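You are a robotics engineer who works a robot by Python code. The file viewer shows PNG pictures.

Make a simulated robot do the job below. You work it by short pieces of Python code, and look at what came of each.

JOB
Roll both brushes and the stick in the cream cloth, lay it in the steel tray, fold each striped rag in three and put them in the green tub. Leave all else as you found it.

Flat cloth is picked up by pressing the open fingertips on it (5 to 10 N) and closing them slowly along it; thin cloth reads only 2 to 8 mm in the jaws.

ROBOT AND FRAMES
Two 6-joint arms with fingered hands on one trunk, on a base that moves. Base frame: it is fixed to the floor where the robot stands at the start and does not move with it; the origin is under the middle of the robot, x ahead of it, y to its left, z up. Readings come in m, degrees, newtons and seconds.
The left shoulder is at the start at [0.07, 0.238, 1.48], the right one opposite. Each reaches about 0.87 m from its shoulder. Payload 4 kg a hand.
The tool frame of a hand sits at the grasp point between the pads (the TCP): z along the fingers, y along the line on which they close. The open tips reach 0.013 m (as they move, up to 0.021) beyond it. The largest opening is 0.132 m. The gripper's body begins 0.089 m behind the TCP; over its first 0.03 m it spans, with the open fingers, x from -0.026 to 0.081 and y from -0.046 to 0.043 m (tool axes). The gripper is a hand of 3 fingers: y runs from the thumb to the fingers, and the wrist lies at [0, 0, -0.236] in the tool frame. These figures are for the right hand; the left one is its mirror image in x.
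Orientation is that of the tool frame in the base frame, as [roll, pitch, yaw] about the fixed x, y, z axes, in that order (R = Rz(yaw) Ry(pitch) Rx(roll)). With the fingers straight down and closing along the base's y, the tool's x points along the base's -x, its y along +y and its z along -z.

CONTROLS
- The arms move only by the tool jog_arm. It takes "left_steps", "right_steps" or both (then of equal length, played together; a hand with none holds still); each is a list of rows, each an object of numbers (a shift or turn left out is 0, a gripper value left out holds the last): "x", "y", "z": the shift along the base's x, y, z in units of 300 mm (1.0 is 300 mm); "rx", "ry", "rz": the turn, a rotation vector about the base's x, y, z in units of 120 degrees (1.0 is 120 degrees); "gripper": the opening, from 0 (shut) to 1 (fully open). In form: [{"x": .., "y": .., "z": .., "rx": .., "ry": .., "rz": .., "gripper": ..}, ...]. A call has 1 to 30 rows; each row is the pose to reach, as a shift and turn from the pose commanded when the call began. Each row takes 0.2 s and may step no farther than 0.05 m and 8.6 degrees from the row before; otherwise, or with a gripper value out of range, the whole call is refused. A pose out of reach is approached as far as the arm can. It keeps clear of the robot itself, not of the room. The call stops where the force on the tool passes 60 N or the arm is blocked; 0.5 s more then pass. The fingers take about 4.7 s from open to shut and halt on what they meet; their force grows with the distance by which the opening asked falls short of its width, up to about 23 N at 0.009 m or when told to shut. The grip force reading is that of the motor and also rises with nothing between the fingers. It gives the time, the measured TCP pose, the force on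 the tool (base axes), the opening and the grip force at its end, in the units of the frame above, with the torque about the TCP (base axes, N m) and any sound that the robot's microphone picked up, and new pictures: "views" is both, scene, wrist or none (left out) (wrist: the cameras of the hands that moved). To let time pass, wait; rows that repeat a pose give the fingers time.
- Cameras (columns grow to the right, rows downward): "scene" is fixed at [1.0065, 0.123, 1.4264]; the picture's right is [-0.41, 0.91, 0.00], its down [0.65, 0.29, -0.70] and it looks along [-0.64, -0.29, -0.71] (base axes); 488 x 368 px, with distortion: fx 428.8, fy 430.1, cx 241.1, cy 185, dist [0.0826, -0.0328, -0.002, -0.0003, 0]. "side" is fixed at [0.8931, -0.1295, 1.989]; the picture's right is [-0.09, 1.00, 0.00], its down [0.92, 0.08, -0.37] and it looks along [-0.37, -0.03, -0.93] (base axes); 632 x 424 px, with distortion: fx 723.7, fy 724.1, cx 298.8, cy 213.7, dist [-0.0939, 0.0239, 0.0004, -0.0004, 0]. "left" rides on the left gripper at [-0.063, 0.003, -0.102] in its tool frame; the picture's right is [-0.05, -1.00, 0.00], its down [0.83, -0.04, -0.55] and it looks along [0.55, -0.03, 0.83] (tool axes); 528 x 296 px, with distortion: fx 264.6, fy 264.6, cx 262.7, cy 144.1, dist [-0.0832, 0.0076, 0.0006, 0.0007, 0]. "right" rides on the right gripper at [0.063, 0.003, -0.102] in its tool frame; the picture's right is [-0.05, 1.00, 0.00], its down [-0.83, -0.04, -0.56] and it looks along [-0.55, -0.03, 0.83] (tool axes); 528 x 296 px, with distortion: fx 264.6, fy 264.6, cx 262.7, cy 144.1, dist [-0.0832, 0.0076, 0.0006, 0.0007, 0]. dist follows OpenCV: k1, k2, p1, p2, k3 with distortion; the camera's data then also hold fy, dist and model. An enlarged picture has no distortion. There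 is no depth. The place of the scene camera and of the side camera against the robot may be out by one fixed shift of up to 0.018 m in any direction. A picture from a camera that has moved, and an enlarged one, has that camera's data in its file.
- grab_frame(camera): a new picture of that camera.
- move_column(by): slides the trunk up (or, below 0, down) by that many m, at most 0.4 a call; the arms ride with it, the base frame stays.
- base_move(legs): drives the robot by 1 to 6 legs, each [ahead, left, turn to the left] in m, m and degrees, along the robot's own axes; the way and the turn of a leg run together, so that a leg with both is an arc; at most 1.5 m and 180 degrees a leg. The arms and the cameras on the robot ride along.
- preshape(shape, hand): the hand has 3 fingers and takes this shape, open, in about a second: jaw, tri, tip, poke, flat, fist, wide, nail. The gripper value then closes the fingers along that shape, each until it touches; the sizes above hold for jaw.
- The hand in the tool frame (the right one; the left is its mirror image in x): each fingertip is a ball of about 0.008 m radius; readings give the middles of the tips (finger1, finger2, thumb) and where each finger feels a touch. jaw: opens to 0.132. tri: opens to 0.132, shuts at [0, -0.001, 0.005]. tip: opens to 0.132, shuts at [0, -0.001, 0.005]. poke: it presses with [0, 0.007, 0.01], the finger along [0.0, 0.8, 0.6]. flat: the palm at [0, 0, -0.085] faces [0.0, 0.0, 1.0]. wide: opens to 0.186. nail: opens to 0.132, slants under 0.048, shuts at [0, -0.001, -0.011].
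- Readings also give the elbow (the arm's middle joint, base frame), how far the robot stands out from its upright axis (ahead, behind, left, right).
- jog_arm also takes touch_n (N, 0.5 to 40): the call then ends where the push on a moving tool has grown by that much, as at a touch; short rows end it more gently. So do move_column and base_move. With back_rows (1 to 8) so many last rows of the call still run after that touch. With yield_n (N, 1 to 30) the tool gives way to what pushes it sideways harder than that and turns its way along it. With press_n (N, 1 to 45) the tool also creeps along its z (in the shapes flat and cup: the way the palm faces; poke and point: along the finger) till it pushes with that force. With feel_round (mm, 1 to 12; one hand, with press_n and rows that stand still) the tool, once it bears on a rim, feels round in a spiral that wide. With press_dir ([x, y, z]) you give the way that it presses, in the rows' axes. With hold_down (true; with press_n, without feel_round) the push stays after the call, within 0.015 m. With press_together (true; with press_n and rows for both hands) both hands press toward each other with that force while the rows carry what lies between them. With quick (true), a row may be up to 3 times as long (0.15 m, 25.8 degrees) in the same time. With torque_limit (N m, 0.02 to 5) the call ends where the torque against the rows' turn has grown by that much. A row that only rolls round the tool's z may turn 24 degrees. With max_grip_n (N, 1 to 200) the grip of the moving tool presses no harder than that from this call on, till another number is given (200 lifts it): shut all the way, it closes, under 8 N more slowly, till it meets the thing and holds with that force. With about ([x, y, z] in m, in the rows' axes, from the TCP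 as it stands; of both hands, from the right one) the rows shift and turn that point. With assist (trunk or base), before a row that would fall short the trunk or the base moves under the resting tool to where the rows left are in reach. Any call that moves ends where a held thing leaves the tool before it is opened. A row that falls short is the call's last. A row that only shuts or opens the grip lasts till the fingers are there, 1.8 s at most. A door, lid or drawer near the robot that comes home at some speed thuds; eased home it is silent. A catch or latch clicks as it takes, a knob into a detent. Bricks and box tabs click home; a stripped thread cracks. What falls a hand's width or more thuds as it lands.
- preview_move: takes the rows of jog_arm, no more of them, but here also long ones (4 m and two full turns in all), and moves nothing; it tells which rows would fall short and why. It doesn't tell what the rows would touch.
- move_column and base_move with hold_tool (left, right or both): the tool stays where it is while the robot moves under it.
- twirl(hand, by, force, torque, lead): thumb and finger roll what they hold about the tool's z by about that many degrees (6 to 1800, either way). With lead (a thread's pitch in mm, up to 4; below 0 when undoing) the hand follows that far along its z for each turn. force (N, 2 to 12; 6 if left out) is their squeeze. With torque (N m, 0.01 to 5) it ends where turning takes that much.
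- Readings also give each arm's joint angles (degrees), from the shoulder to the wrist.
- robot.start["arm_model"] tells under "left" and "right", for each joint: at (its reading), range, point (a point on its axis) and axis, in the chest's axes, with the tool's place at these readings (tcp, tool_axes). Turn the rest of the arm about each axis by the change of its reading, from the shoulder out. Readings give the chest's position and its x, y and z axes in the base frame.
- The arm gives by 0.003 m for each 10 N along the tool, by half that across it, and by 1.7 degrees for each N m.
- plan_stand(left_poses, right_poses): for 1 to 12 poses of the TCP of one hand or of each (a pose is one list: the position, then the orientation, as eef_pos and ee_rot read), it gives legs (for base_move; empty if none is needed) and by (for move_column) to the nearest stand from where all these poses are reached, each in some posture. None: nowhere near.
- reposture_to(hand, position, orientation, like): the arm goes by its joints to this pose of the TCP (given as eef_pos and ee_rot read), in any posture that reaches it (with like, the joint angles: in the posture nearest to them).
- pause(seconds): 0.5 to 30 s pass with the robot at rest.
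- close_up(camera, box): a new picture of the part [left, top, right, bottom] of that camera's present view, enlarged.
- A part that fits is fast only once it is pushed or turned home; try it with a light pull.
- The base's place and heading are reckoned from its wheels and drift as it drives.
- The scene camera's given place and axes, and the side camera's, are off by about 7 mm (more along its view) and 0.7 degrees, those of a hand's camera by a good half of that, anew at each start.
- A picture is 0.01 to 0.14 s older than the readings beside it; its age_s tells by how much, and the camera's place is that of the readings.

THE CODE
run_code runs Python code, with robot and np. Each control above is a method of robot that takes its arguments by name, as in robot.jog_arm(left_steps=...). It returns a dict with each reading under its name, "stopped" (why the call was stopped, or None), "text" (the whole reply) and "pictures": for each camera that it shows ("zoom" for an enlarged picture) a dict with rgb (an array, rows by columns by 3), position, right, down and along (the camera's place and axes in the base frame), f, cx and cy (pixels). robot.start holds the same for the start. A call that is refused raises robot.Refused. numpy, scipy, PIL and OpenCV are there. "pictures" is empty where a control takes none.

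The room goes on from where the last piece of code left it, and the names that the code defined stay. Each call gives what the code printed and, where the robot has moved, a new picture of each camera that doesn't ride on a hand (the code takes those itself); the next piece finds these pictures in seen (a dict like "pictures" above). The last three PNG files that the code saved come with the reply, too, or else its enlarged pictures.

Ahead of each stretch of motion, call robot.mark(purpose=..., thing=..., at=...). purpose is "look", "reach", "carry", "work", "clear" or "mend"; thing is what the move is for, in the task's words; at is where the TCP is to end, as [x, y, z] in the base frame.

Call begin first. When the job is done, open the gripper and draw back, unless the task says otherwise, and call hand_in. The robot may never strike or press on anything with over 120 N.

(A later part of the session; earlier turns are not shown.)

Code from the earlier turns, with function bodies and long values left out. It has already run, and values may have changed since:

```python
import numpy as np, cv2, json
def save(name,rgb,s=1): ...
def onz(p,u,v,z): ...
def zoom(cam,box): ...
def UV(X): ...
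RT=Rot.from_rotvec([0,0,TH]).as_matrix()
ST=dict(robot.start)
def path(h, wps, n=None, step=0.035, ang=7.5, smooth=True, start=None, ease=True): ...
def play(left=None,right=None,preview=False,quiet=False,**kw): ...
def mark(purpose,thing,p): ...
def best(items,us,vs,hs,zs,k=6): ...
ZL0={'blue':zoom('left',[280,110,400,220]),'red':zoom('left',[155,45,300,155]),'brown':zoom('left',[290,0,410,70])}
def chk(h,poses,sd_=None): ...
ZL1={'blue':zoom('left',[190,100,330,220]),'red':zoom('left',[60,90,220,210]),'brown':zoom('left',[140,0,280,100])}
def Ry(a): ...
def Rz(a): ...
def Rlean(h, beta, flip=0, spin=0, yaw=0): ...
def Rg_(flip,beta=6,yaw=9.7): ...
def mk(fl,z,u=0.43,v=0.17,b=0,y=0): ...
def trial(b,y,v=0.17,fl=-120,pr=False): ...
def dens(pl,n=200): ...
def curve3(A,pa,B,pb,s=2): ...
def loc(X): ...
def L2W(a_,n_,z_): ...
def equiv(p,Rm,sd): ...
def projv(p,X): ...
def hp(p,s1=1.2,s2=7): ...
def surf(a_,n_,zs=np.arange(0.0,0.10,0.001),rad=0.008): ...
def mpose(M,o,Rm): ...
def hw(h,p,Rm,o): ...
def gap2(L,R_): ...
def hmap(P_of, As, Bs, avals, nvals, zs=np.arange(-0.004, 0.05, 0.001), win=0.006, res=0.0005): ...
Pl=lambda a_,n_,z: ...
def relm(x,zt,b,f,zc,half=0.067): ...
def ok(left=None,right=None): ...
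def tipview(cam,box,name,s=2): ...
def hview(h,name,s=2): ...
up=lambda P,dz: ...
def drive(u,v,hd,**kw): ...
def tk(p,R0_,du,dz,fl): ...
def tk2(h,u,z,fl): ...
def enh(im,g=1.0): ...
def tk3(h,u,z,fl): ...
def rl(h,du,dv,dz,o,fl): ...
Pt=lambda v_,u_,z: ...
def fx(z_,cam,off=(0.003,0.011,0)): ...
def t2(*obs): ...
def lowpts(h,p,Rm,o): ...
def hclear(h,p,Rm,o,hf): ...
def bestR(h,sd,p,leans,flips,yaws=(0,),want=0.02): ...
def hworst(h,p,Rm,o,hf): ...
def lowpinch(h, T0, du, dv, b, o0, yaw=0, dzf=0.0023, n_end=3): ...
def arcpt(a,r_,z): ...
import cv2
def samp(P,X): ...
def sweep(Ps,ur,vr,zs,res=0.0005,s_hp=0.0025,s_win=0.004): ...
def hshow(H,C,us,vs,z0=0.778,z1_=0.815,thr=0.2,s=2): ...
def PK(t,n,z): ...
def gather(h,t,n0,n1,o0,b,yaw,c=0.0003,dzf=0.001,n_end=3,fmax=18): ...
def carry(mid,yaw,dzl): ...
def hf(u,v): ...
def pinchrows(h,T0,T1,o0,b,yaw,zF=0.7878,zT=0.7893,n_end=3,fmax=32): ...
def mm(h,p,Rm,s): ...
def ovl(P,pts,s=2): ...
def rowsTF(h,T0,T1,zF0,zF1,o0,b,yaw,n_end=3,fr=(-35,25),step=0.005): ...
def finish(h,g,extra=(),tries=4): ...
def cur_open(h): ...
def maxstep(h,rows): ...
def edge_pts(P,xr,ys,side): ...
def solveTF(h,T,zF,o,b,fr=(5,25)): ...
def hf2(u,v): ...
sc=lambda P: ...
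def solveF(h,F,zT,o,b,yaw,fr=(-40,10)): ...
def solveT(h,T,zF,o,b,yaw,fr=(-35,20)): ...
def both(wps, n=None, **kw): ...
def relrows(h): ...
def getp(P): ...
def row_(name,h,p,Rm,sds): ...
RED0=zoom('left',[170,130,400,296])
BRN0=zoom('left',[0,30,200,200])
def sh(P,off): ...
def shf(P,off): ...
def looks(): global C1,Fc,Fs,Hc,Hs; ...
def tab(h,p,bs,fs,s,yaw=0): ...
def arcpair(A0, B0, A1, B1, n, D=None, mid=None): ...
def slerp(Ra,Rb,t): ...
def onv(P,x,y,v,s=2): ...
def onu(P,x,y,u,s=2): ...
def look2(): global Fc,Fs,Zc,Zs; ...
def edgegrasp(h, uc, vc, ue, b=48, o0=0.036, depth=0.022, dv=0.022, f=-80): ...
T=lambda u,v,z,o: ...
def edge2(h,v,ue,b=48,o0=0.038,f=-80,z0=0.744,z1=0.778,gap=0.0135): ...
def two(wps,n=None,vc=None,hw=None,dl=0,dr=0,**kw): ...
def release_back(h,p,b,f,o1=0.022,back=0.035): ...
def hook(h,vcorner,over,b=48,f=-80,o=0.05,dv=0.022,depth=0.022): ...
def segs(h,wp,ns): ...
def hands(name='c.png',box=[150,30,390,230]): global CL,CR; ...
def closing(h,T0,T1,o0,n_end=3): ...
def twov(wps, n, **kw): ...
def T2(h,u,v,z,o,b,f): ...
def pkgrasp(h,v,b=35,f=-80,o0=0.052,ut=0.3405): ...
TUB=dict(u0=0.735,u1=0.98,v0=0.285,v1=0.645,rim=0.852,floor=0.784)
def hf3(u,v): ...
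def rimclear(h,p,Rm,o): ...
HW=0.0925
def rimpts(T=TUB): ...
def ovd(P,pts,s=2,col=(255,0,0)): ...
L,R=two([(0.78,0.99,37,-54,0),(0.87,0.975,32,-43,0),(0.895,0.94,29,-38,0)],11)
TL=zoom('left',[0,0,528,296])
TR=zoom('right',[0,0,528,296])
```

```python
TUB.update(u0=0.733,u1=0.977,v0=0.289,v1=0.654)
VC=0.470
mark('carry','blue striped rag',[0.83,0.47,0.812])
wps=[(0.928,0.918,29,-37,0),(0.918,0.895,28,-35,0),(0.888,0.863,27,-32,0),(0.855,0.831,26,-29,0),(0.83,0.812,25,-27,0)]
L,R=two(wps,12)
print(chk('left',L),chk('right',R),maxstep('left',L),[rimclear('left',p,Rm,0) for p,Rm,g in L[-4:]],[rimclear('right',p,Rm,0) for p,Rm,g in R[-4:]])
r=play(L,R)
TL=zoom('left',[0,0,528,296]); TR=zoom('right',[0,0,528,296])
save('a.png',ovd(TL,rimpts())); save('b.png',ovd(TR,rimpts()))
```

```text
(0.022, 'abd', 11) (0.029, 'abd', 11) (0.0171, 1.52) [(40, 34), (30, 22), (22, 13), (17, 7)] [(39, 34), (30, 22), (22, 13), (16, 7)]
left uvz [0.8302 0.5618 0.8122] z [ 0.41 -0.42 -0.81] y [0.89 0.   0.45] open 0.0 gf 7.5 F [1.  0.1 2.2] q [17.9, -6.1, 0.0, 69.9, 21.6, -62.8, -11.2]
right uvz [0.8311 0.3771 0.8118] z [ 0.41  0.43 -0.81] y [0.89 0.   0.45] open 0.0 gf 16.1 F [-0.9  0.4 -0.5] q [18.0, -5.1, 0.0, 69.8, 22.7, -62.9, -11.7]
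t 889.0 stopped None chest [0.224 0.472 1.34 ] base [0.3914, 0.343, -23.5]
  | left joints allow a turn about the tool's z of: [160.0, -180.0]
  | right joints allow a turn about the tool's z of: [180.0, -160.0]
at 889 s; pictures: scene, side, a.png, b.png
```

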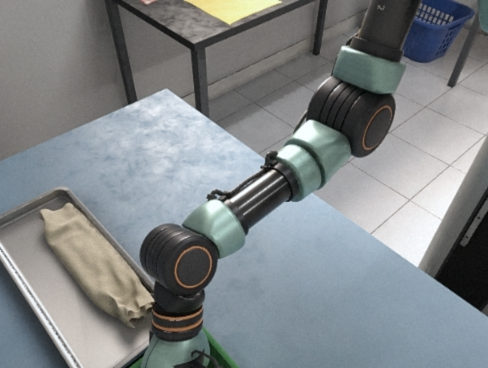

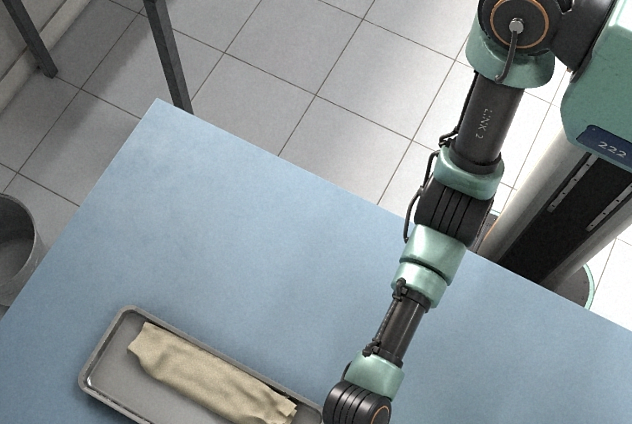

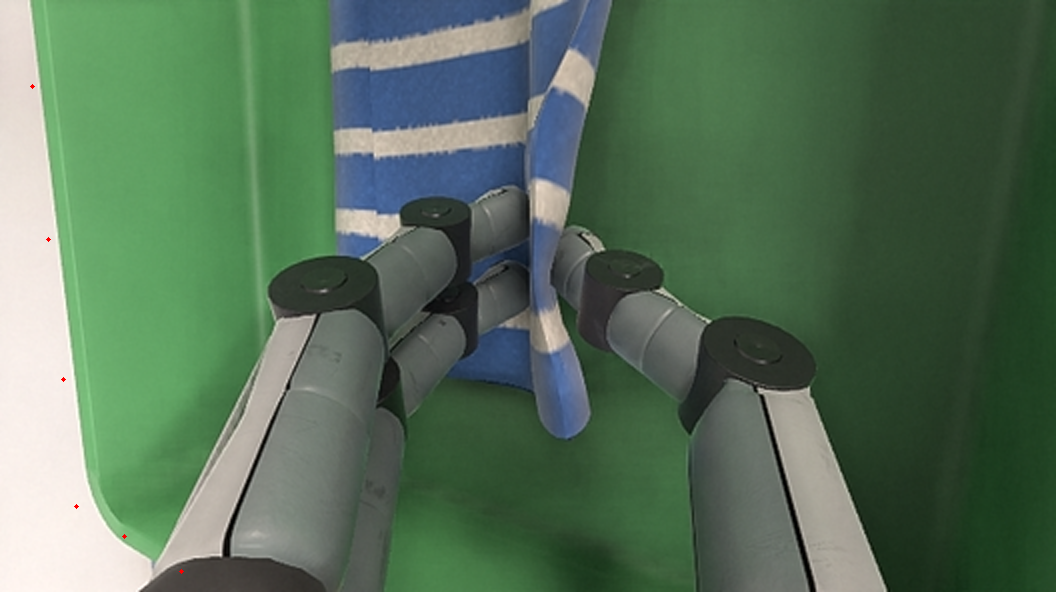

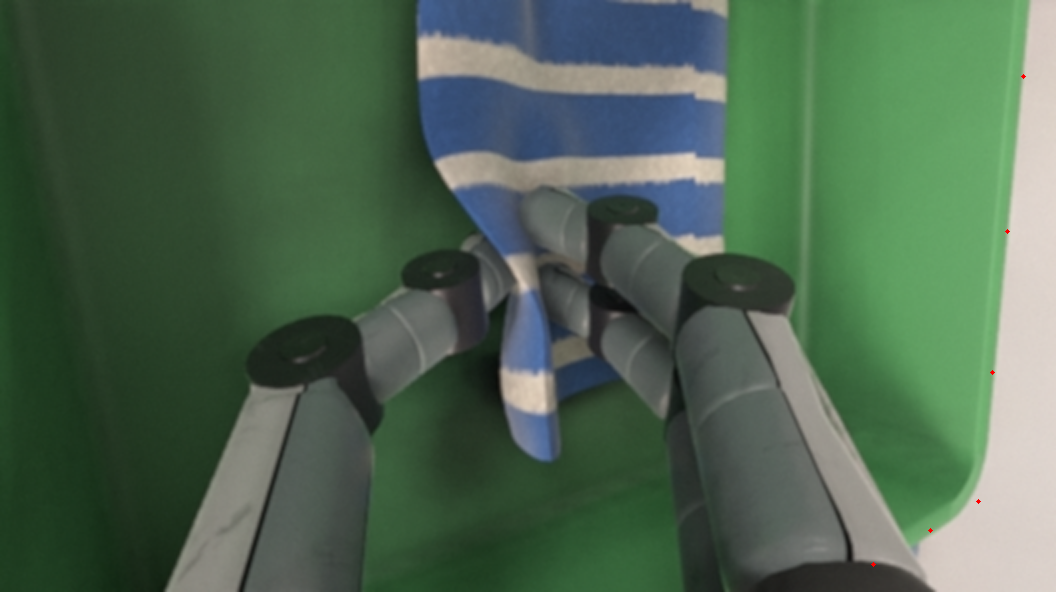

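```python
def rel_tub(u,z,f0=-27):
    return [(u-0.003,z+0.001,25,f0+1,0.006/.132),(u-0.006,z+0.003,25,f0+3,0.012/.132),(u-0.010,z+0.006,25,f0+5,0.018/.132),(u-0.014,z+0.011,25,f0+7,0.023/.132),(u-0.019,z+0.018,26,f0+8,0.026/.132),(u-0.024,z+0.03,27,f0+8,0.028/.132),(u-0.028,z+0.05,29,f0+7,0.03/.132),(u-0.032,z+0.08,32,f0+5,0.03/.132),(u-0.036,z+0.11,35,f0+3,0.03/.132),(u-0.04,z+0.135,37,f0+2,0.03/.132)]
wps=rel_tub(0.83,0.812)
L=[(np.array([u,VC+HW,z]),Rlean('left',b,f),g) for u,z,b,f,g in wps]; R=[(np.array([u,VC-HW,z]),Rlean('right',b,f),g) for u,z,b,f,g in wps]
print(chk('left',L),chk('right',R),maxstep('left',L),[rimclear('left',p,Rm,g*.132) for p,Rm,g in L],[rimclear('right',p,Rm,g*.132) for p,Rm,g in R])
```

```text
(0.022, 'abd', 0) (0.029, 'abd', 0) (0.0303, 3.61) [(18, 7), (19, 8), (17, 10), (13, 15), (8, 22), (6, 33), (18, 53), (40, 82), (59, 111), (79, 136)] [(18, 7), (19, 8), (17, 10), (13, 15), (8, 22), (6, 33), (18, 53), (40, 82), (59, 111), (79, 136)]
at 889 s; pictures: none, as the robot has not moved
```

```python
mark('clear','blue striped rag',[0.79,0.47,0.947])
r=play(L,R)
TL=zoom('left',[0,0,528,296]); TR=zoom('right',[0,0,528,296])
save('a.png',TL['rgb'],2); save('b.png',TR['rgb'],2)
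```

```text
left uvz [0.79   0.5629 0.9468] z [ 0.33 -0.6  -0.73] y [ 0.91 -0.01  0.42] open 0.0307 gf 0.1 F [1.2 0.6 3. ] q [15.0, -1.2, 0.0, 95.4, 35.7, -86.6, -3.1]
right uvz [0.7894 0.3777 0.9463] z [ 0.33  0.6  -0.73] y [ 0.91 -0.    0.42] open 0.0295 gf 0.0 F [-1.1 -1.  -0.3] q [14.8, -0.2, 0.0, 95.6, 36.5, -86.5, -2.5]
t 891.5 stopped None chest [0.224 0.472 1.34 ] base [0.3914, 0.343, -23.5]
  | left joints allow a turn about the tool's z of: [170.0, -170.0]
  | right joints allow a turn about the tool's z of: [170.0, -170.0]
at 891 s; pictures: scene, side, a.png, b.png
```

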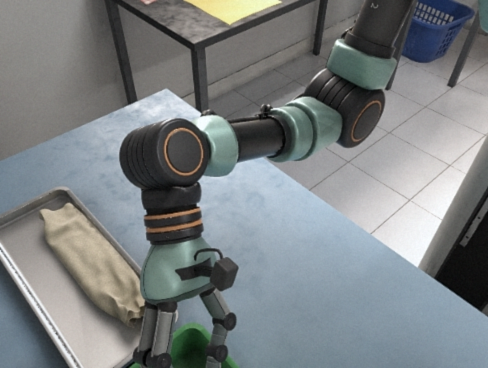

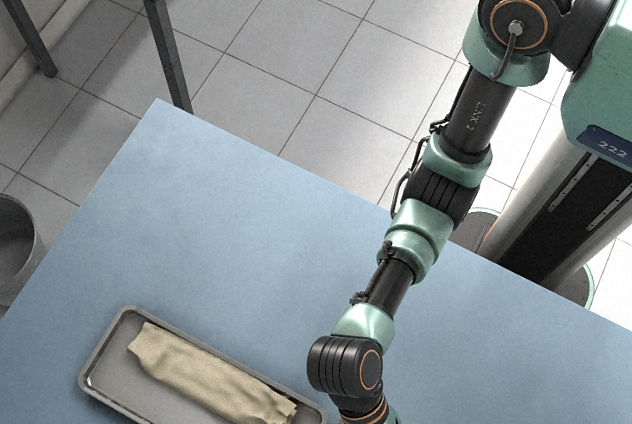

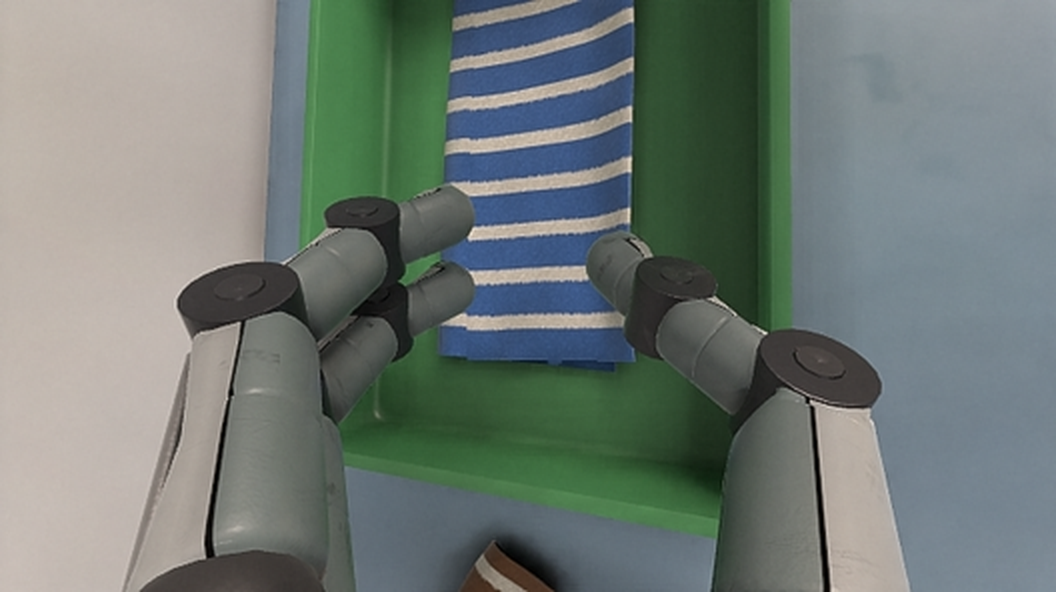

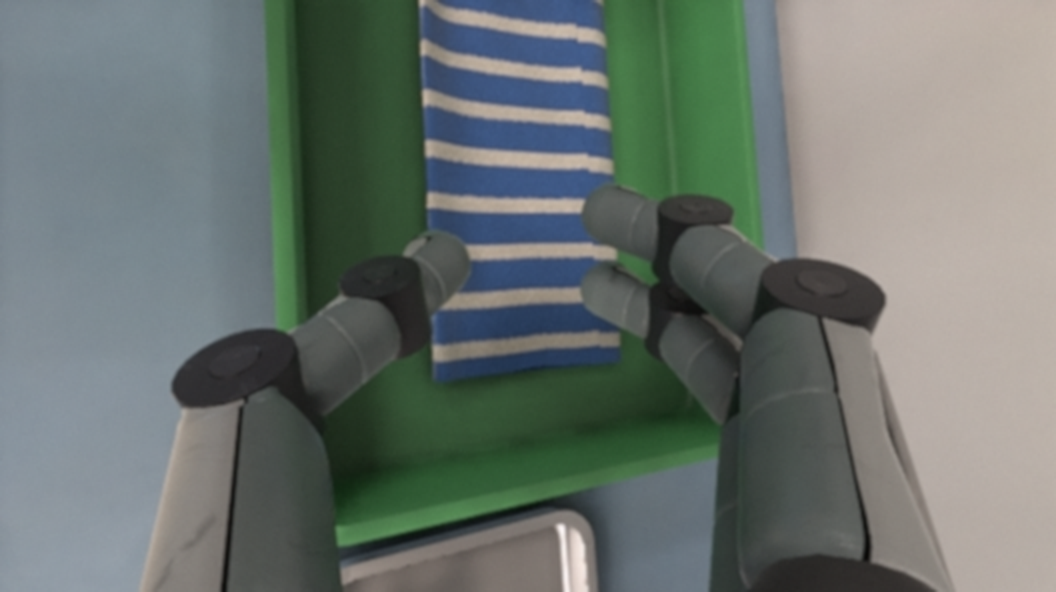

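```python
print('blue in tub',[UV(onz(TL,x/2,y/2,0.795)).round(3).tolist() for x,y in [(440,357),(635,360)]],[UV(onz(TR,x/2,y/2,0.795)).round(3).tolist() for x,y in [(435,380),(620,362)]])
for nm in ['RED0','BRN0','ZL0','ZL1']:
    P=globals()[nm]; print(nm,P['rgb'].shape,UV(P['position']).round(3),(RT.T@np.array(P['along'])).round(2),(RT.T@np.array(P['right'])).round(2),P['f'])
save('a.png',RED0['rgb'],2); save('b.png',BRN0['rgb'],2); save('c.png',np.vstack([ZL0['rgb'],cv2.resize(ZL1['rgb'],(ZL0['rgb'].shape[1],int(ZL1['rgb'].shape[0]*ZL0['rgb'].shape[1]/ZL1['rgb'].shape[1])))]),2)
```

```text
blue in tub [[0.914, 0.605, 0.795], [0.787, 0.598, 0.795]] [[0.795, 0.332, 0.795], [0.917, 0.332, 0.795]]
RED0 (296, 528, 3) [0.513 0.938 1.044] [ 0.14 -0.28 -0.95] [-0.99 -0.03 -0.13] 449.7
BRN0 (296, 528, 3) [0.513 0.938 1.044] [ 0.14 -0.28 -0.95] [-0.99 -0.03 -0.13] 413.1
Traceback (most recent call last):
  File "code461", line 4, in <module>
    P=globals()[nm]; print(nm,P['rgb'].shape,UV(P['position']).round(3),(RT.T@np.array(P['along'])).round(2),(RT.T@np.array(P['right'])).round(2),P['f'])
                              ~^^^^^^^
KeyError: 'rgb'
at 891 s; pictures: none, as the robot has not moved
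```

```python
print(type(ZL0),list(ZL0.keys())[:10],type(ZL1),list(ZL1.keys())[:10])
save('a.png',RED0['rgb'],2); save('b.png',BRN0['rgb'],2)
if 'rgb' in ZL1: save('c.png',ZL1['rgb'],2); print(UV(ZL1['position']).round(3),(RT.T@np.array(ZL1['along'])).round(2))
```

```text
<class 'dict'> ['blue', 'red', 'brown'] <class 'dict'> ['blue', 'red', 'brown']
at 891 s; pictures: a.png, b.png
```

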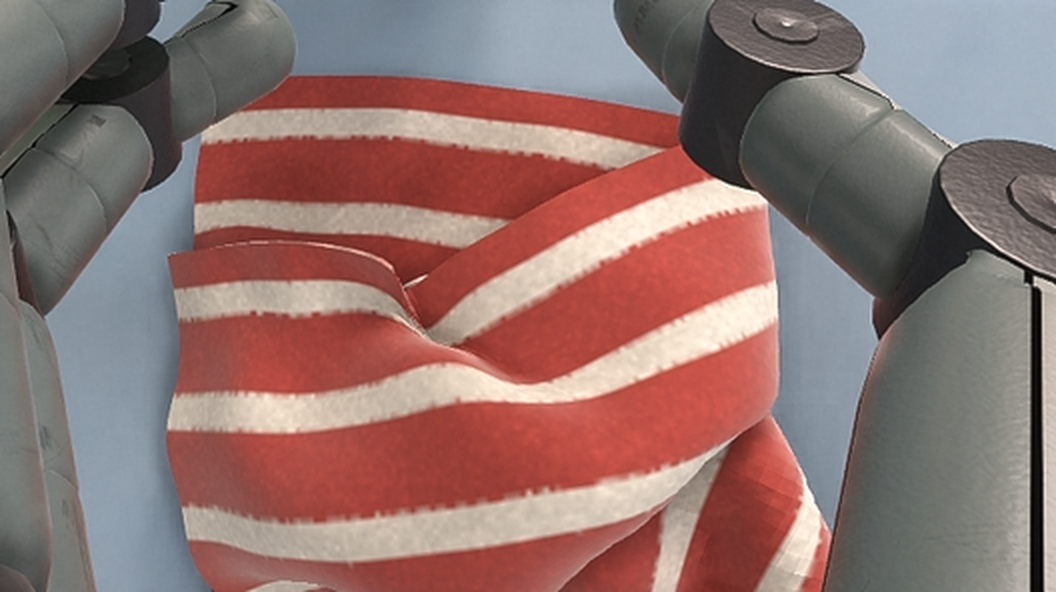

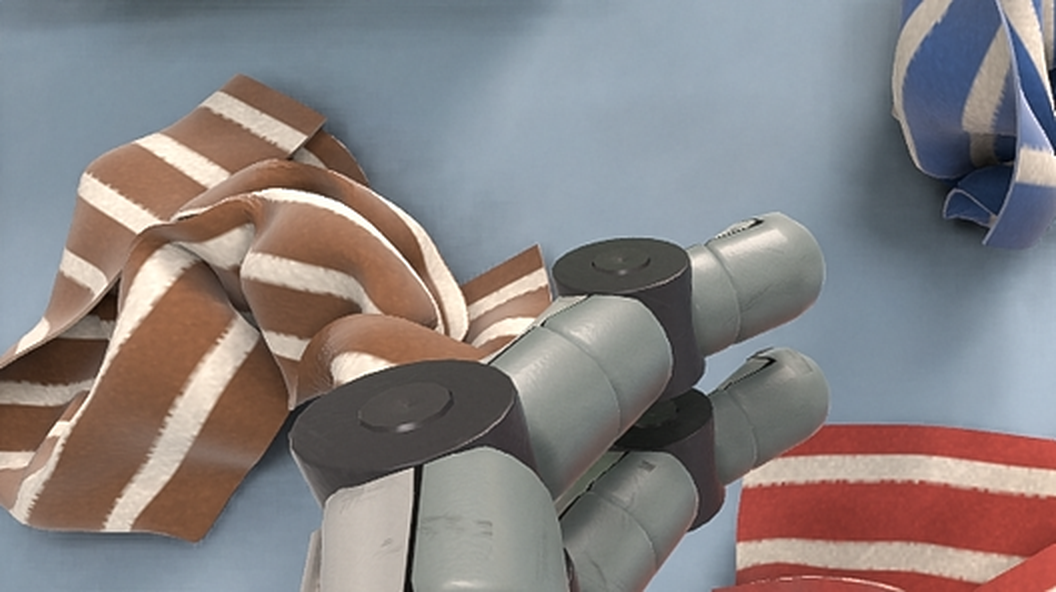

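```python
for Z in (ZL0,ZL1):
    for k in ('red','brown'):
        P=Z[k]; print(k,P['rgb'].shape,UV(P['position']).round(3),(RT.T@np.array(P['along'])).round(2),(RT.T@np.array(P['right'])).round(2))
save('a.png',np.vstack([ZL0['red']['rgb'],ZL1['red']['rgb']]),2); save('b.png',np.vstack([ZL0['brown']['rgb'],ZL1['brown']['rgb']]),2)
save('c.png',robot.grab_frame(camera='left')['pictures']['left']['rgb'],2)
```

```text
red (296, 528, 3) [0.476 0.863 1.242] [ 0.05 -0.01 -1.  ] [ 0.44 -0.9   0.03]
brown (296, 528, 3) [0.476 0.863 1.242] [ 0.05 -0.01 -1.  ] [ 0.44 -0.9   0.03]
red (296, 528, 3) [0.646 0.67  1.298] [ 0.04 -0.03 -1.  ] [ 0.04 -1.    0.03]
brown (296, 528, 3) [0.646 0.67  1.298] [ 0.04 -0.03 -1.  ] [ 0.04 -1.    0.03]
at 891 s; pictures: a.png, b.png, c.png
```

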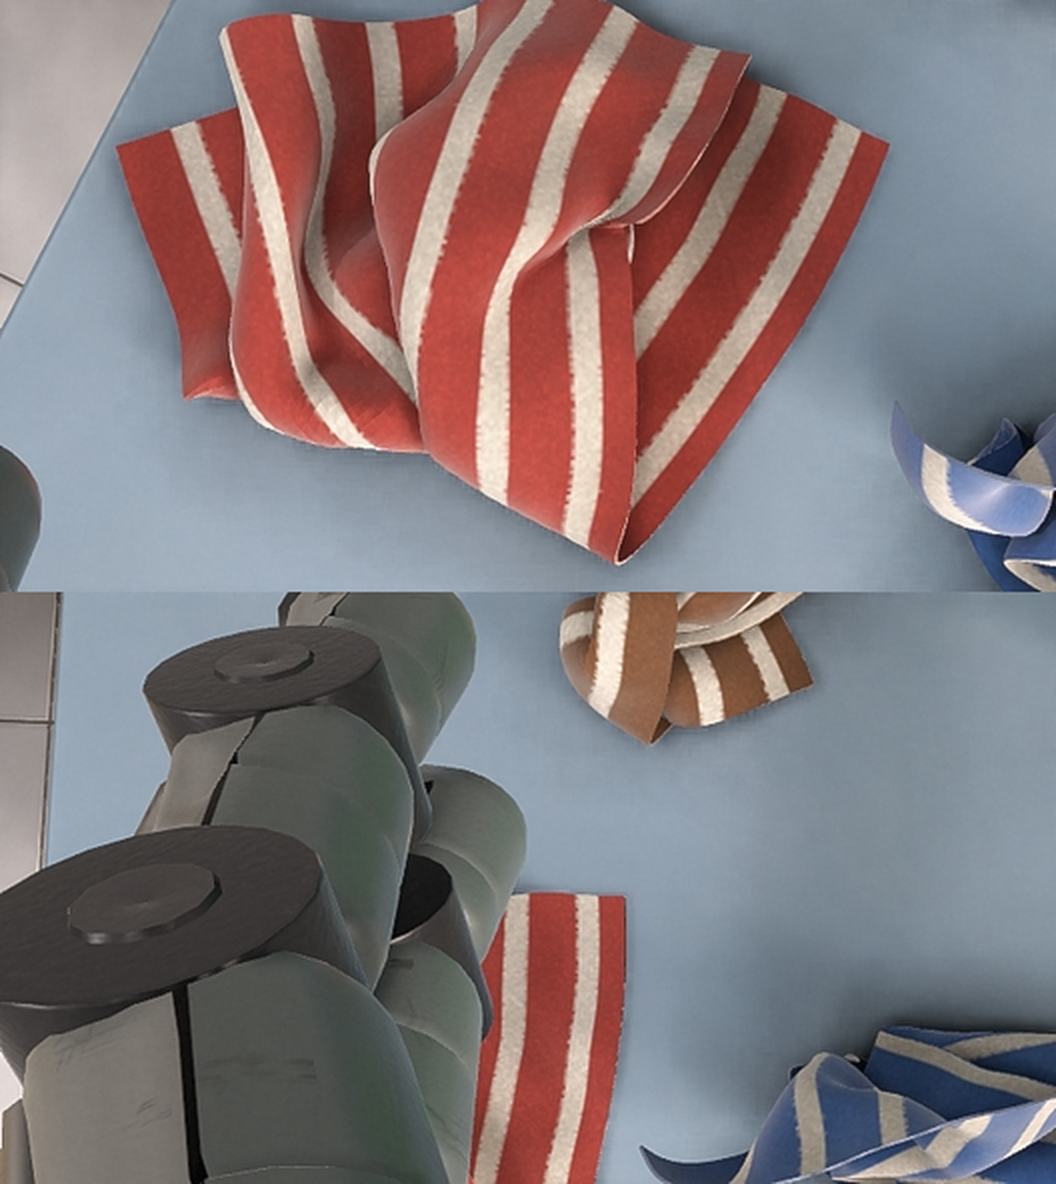

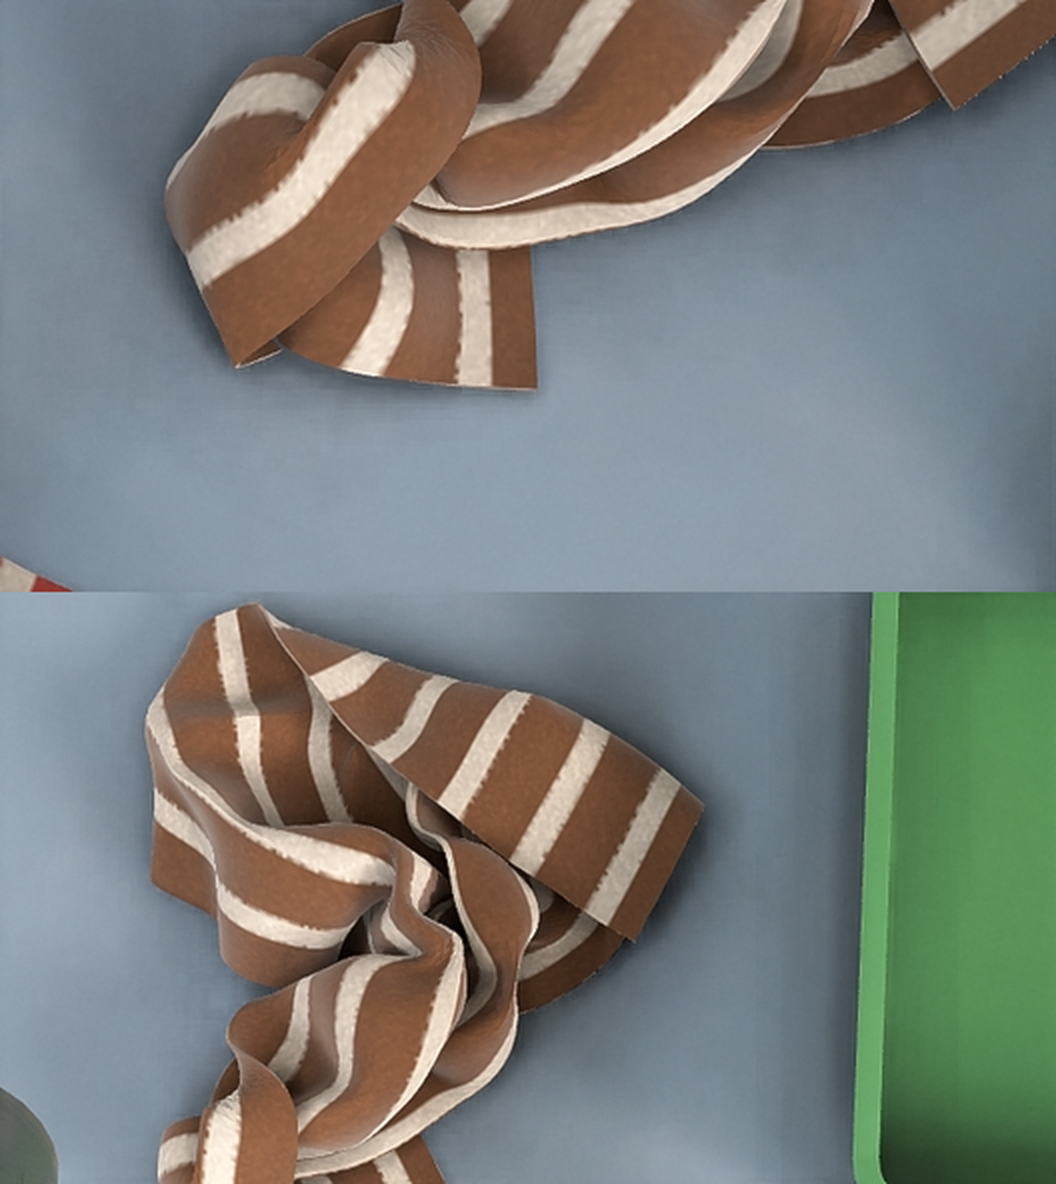

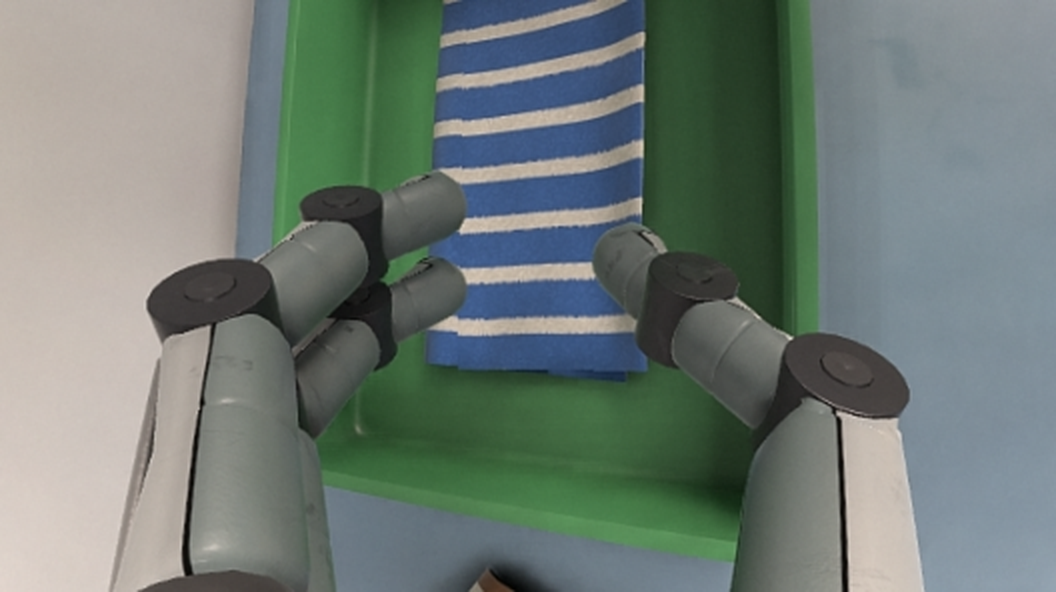

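```python
print([k for k in ST.keys()])
for k in ST:
    if 'stand' in k or 'out' in k: print(k,ST[k],robot.start.get(k))
B0,B1=ZL0['brown'],ZL1['brown']
print('K1',t2((B0,953,108),(B1,635,941-592),(BRN0,327,118)))
print('K1 fold end',t2((B1,705,805-592),(BRN0,240,73)))
print('K2',t2((B1,152,882-592),(BRN0,200,542)),UV(onz(B1,152/2,(882-592)/2,0.783)).round(3))
print('flat',t2((B0,537,389),(ZL1['red'],815,686-592),(BRN0,540,243)))
R0=ZL0['red']
print('C1',t2((R0,751,55),(RED0,168,253)))
print('flat red',t2((R0,888,146),(ZL1['red'],626,896-592)),UV(onz(R0,120/2,147/2,0.782)).round(3),UV(onz(R0,228/2,30/2,0.81)).round(3))
```

```text
['stopped', 'text', 'clock', 'left_eef_pos', 'left_ee_rot', 'left_wrist_force', 'left_wrist_torque', 'left_opening', 'left_grasp_force', 'left_shape', 'left_fingertips', 'left_joint angles', 'left_elbow', 'right_eef_pos', 'right_ee_rot', 'right_wrist_force', 'right_wrist_torque', 'right_opening', 'right_grasp_force', 'right_shape', 'right_fingertips', 'right_joint angles', 'right_elbow', 'trunk travel left (down, up)', 'robot x, y, heading', 'stands out', 'chest position', 'chest axes', 'pictures', 'arm_model', "left joints allow a turn about the tool's z of", "right joints allow a turn about the tool's z of", 'right hand out of reach, approached as far as the arm can', 'right_touch', 'stopped in row 5 (right hand)', 'left_mean force', 'right_mean force', 'stopped in row 6 (right hand)', 'stopped in row 7 (right hand)', 'stopped in row 4 (right hand)', 'left_touch', 'stopped in row 4 (left hand)', 'stopped in row 8 (left hand)', 'stopped in leg 1', 'stopped in row 5 (left hand)', 'stopped in row 2 (left hand)', 'stopped in row 8 (right hand)', 'stopped in row 12 (left hand)']
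stands out [0.62, 0.26, 0.29, 0.29] [0.69, 0.24, 0.3, 0.62]
left joints allow a turn about the tool's z of [170.0, -170.0] None
right joints allow a turn about the tool's z of [170.0, -170.0] None
right hand out of reach, approached as far as the arm can row 1 None
K1 (array([0.8384, 0.7324, 0.7795]), array([0.0027, 0.0018, 0.0042]))
K1 fold end (array([0.8862, 0.7084, 0.7813]), array([0.0037, 0.0037]))
K2 (array([0.858 , 0.9117, 0.7615]), array([0.002, 0.002])) [0.851 0.904 0.783]
flat (array([0.7357, 0.7907, 0.77  ]), array([0.0042, 0.0023, 0.006 ]))
C1 (array([0.6538, 0.9238, 0.7502]), array([0.0059, 0.0059]))
flat red (array([0.6443, 0.8673, 0.7716]), array([0.0003, 0.0003])) [0.525 1.095 0.782] [0.57  1.068 0.81 ]
at 891 s; pictures: none, as the robot has not moved
```

```python
items=[('right',np.array([0.83,0.745,0.797]),Rz(5)@Rlean('right',25,-12)),('right',np.array([0.81,0.745,0.797]),Rz(5)@Rlean('right',25,0)),('right',np.array([0.80,0.745,0.90]),Rz(5)@Rlean('right',30,-15)),('right',np.array([0.74,0.72,1.05]),Rz(10)@Rlean('right',55,-15))]
def legclear(u,v,hd):
    P=np.array([[0.37,1.0],[0.45,1.0],[0.37,1.09]])-[u,v]; Q=np.abs(P@Rz(hd)[:2,:2]); r=0.10
    d=np.hypot(np.maximum(Q[:,0]-(0.30-r),0),np.maximum(Q[:,1]-(0.27-r),0))-r; return d.min()
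for hd in (20,25,30,35,40):
    b=[x for x in best(items,np.arange(0.16,0.30,0.02),np.arange(0.47,0.75,0.02),[hd],[1.34],k=200) if legclear(*x[1:4])>0.05][:3]
    print(hd,b,[round(legclear(*x[1:4]),3) for x in b])
print(ST['trunk travel left (down, up)'])
```

```text
20 [(0.006, 0.2, 0.61, 20.0, 1.34), (-0.002, 0.2, 0.59, 20.0, 1.34), (-0.002, 0.18, 0.63, 20.0, 1.34)] [np.float64(0.067), np.float64(0.086), np.float64(0.054)]
25 [(0.039, 0.22, 0.61, 25.0, 1.34), (0.029, 0.24, 0.61, 25.0, 1.34), (0.024, 0.2, 0.61, 25.0, 1.34)] [np.float64(0.057), np.float64(0.053), np.float64(0.063)]
30 [(0.047, 0.22, 0.59, 30.0, 1.34), (0.041, 0.2, 0.61, 30.0, 1.34), (0.04, 0.22, 0.61, 30.0, 1.34)] [np.float64(0.074), np.float64(0.065), np.float64(0.056)]
35 [(0.044, 0.24, 0.53, 35.0, 1.34), (0.044, 0.22, 0.55, 35.0, 1.34), (0.042, 0.2, 0.57, 35.0, 1.34)] [np.float64(0.125), np.float64(0.113), np.float64(0.104)]
40 [(0.043, 0.24, 0.49, 40.0, 1.34), (0.041, 0.22, 0.51, 40.0, 1.34), (0.04, 0.24, 0.47, 40.0, 1.34)] [np.float64(0.166), np.float64(0.154), np.float64(0.185)]
[-0.786, 0.154]
at 891 s; pictures: none, as the robot has not moved
```

```python
mark('reach','brown striped rag',[0.75,0.785,0.947])
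r=drive(0.228,0.54,35)
TL=zoom('left',[0,0,528,296]); TR=zoom('right',[0,0,528,296])
save('a.png',TL['rgb'],2); save('b.png',TR['rgb'],2)
```

```text
left uvz [0.6367 0.9443 0.9466] z [ 0.62 -0.3  -0.73] y [0.74 0.52 0.42] open 0.0307 gf 0.1 F [0.5 1.3 2.7] q [15.1, -1.1, 0.0, 95.3, 35.8, -86.6, -3.1]
right uvz [0.7431 0.7925 0.9467] z [-0.07  0.68 -0.73] y [0.74 0.53 0.42] open 0.0295 gf 0.0 F [-0.6 -1.8  0. ] q [14.8, -0.2, 0.0, 95.7, 36.5, -86.6, -2.4]
t 894.0 stopped None chest [0.227 0.543 1.34 ] base [0.4226, 0.4111, 12.1]
at 894 s; pictures: scene, side, a.png, b.png
```

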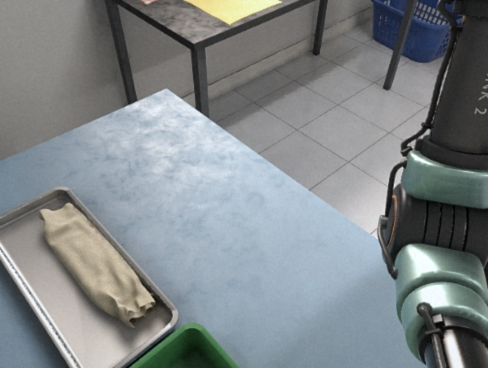

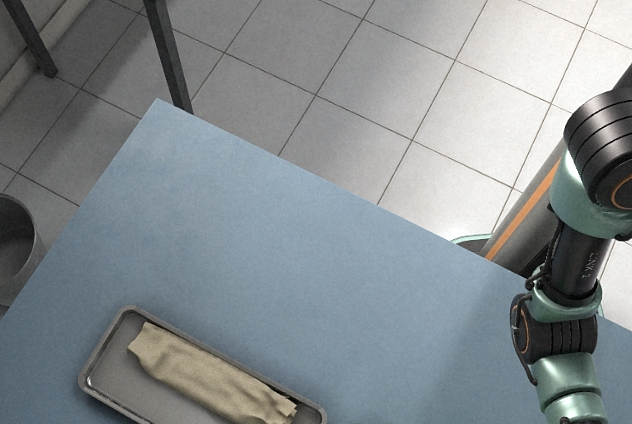

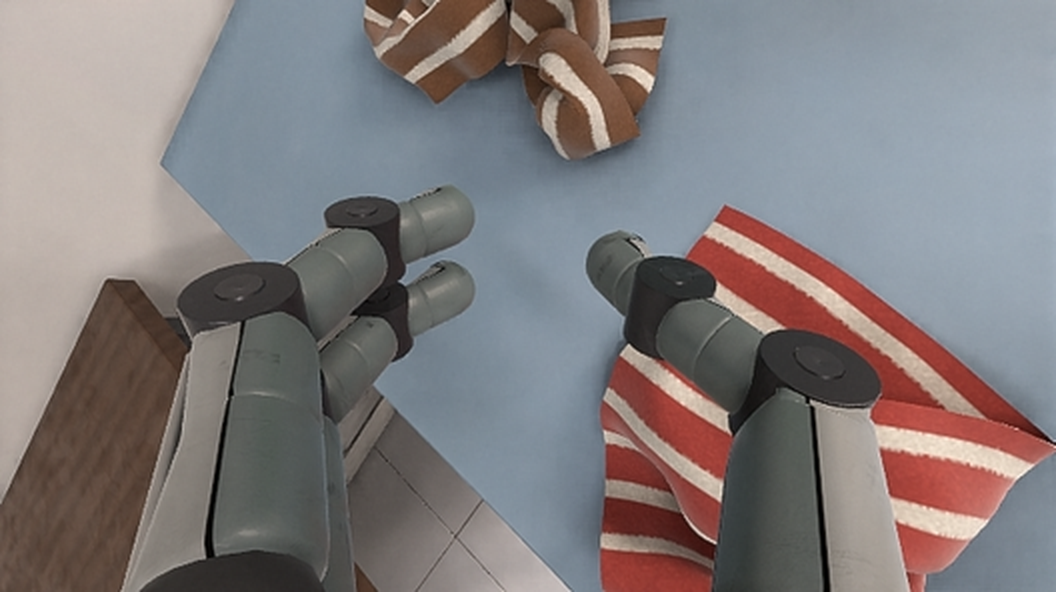

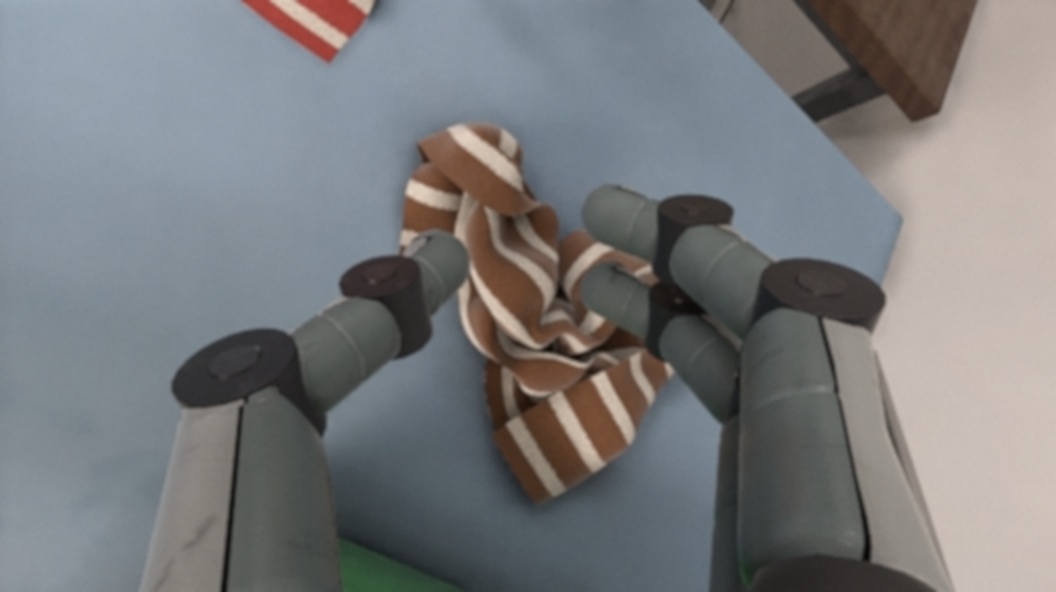

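```python
K0=zoom('right',[215,165,345,260]); save('a.png',K0['rgb'],2)
RL1=zoom('left',[280,90,528,296]); save('b.png',RL1['rgb'],2)
BL1=zoom('left',[170,0,350,100]); save('c.png',BL1['rgb'],2)
TR_b,TL_b=TR,TL
print(UV(K0['position']).round(3))
for z in (0.785,0.795,0.805): print(z,UV(onz(TR,492/2,433/2,z)).round(3),UV(onz(TR,536/2,502/2,z)).round(3))
print('flat red',t2((TL,724,205),(TR,330,63)),'flat brown',t2((TL,667,17),(TR,400,252)),'fold',t2((TL,638,137),(TR,419,146)))
```

```text
[0.71  0.757 1.056]
0.785 [0.823 0.75  0.785] [0.872 0.728 0.785]
0.795 [0.819 0.75  0.795] [0.866 0.729 0.795]
0.805 [0.815 0.75  0.805] [0.86  0.73  0.805]
flat red (array([0.6291, 0.8756, 0.7827]), array([0.0002, 0.0002])) flat brown (array([0.7176, 0.8069, 0.7928]), array([0.0015, 0.0015])) fold (array([0.6926, 0.868 , 0.7842]), array([0.0004, 0.0004]))
at 894 s; pictures: a.png, b.png, c.png
```

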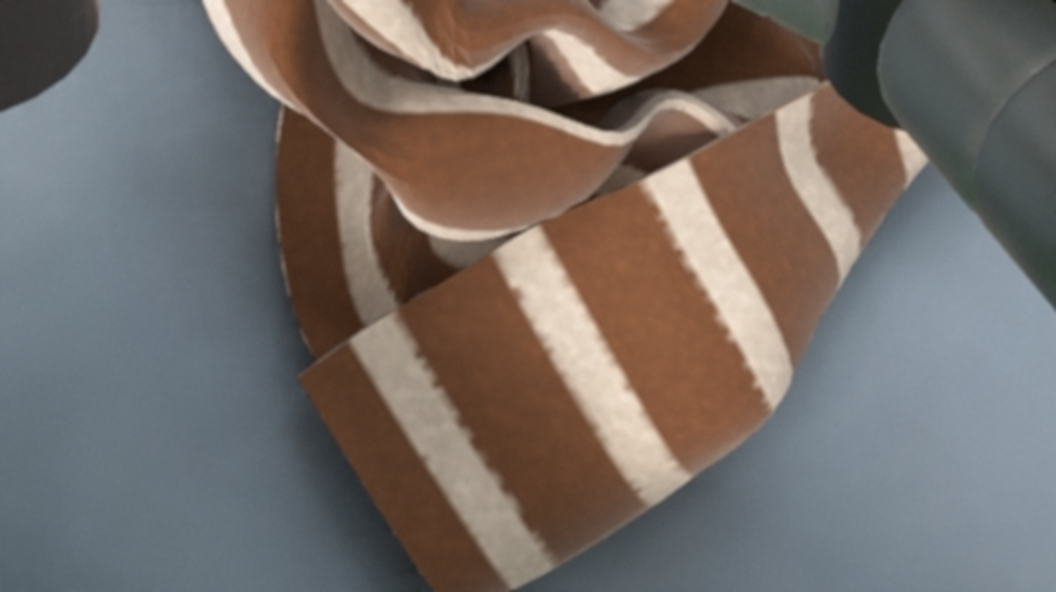

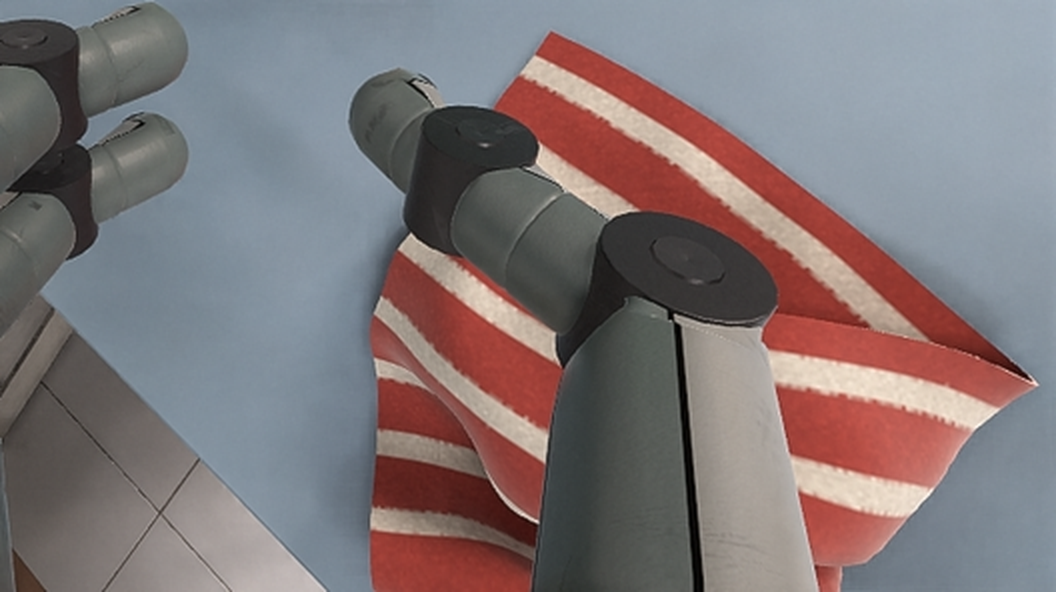

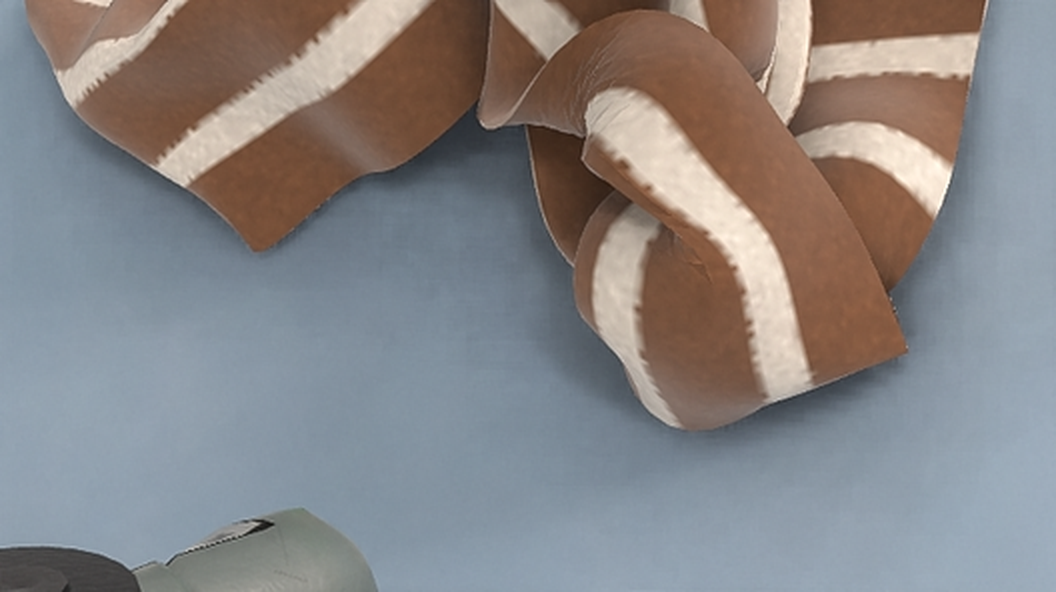

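```python
mark('reach','brown striped rag',[0.825,0.748,0.86])
Rm=Rz(5)@Rlean('right',24,-12)
R=path('right',[(np.array([0.79,0.765,0.925]),Rz(18)@Rlean('right',30,-18),0.056/.132),(np.array([0.825,0.748,0.862]),Rm,0.056/.132)],8)
print(chk('right',R),maxstep('right',R),[rimclear('right',p,R_,0.056)[0] for p,R_,g in R])
r=play(right=R)
K1v=zoom('right',[170,90,370,260]); save('a.png',K1v['rgb'],2); TR=hview('right','b.png')
```

```text
(0.07, 'abd', 0) (0.0232, 5.49) [107, 103, 99, 93, 82, 70, 59, 52]
left uvz [0.6368 0.9439 0.9466] z [ 0.62 -0.29 -0.73] y [0.74 0.52 0.42] open 0.0307 gf 0.1 F [0.6 1.4 2.6] q [15.0, -1.1, 0.0, 95.4, 35.8, -86.6, -3.1]
right uvz [0.8249 0.7474 0.8621] z [ 0.15  0.42 -0.89] y [0.97 0.09 0.2 ] open 0.0552 gf 0.1 F [-0.8 -0.5 -0.8] q [19.4, 0.3, 0.0, 81.1, 15.4, -78.4, 27.5]
t 896.5 stopped None chest [0.227 0.543 1.34 ] base [0.4226, 0.4112, 12.1]
  | right joints allow a turn about the tool's z of: [140.0, -200.0]
at 897 s; pictures: scene, side, a.png, b.png
```

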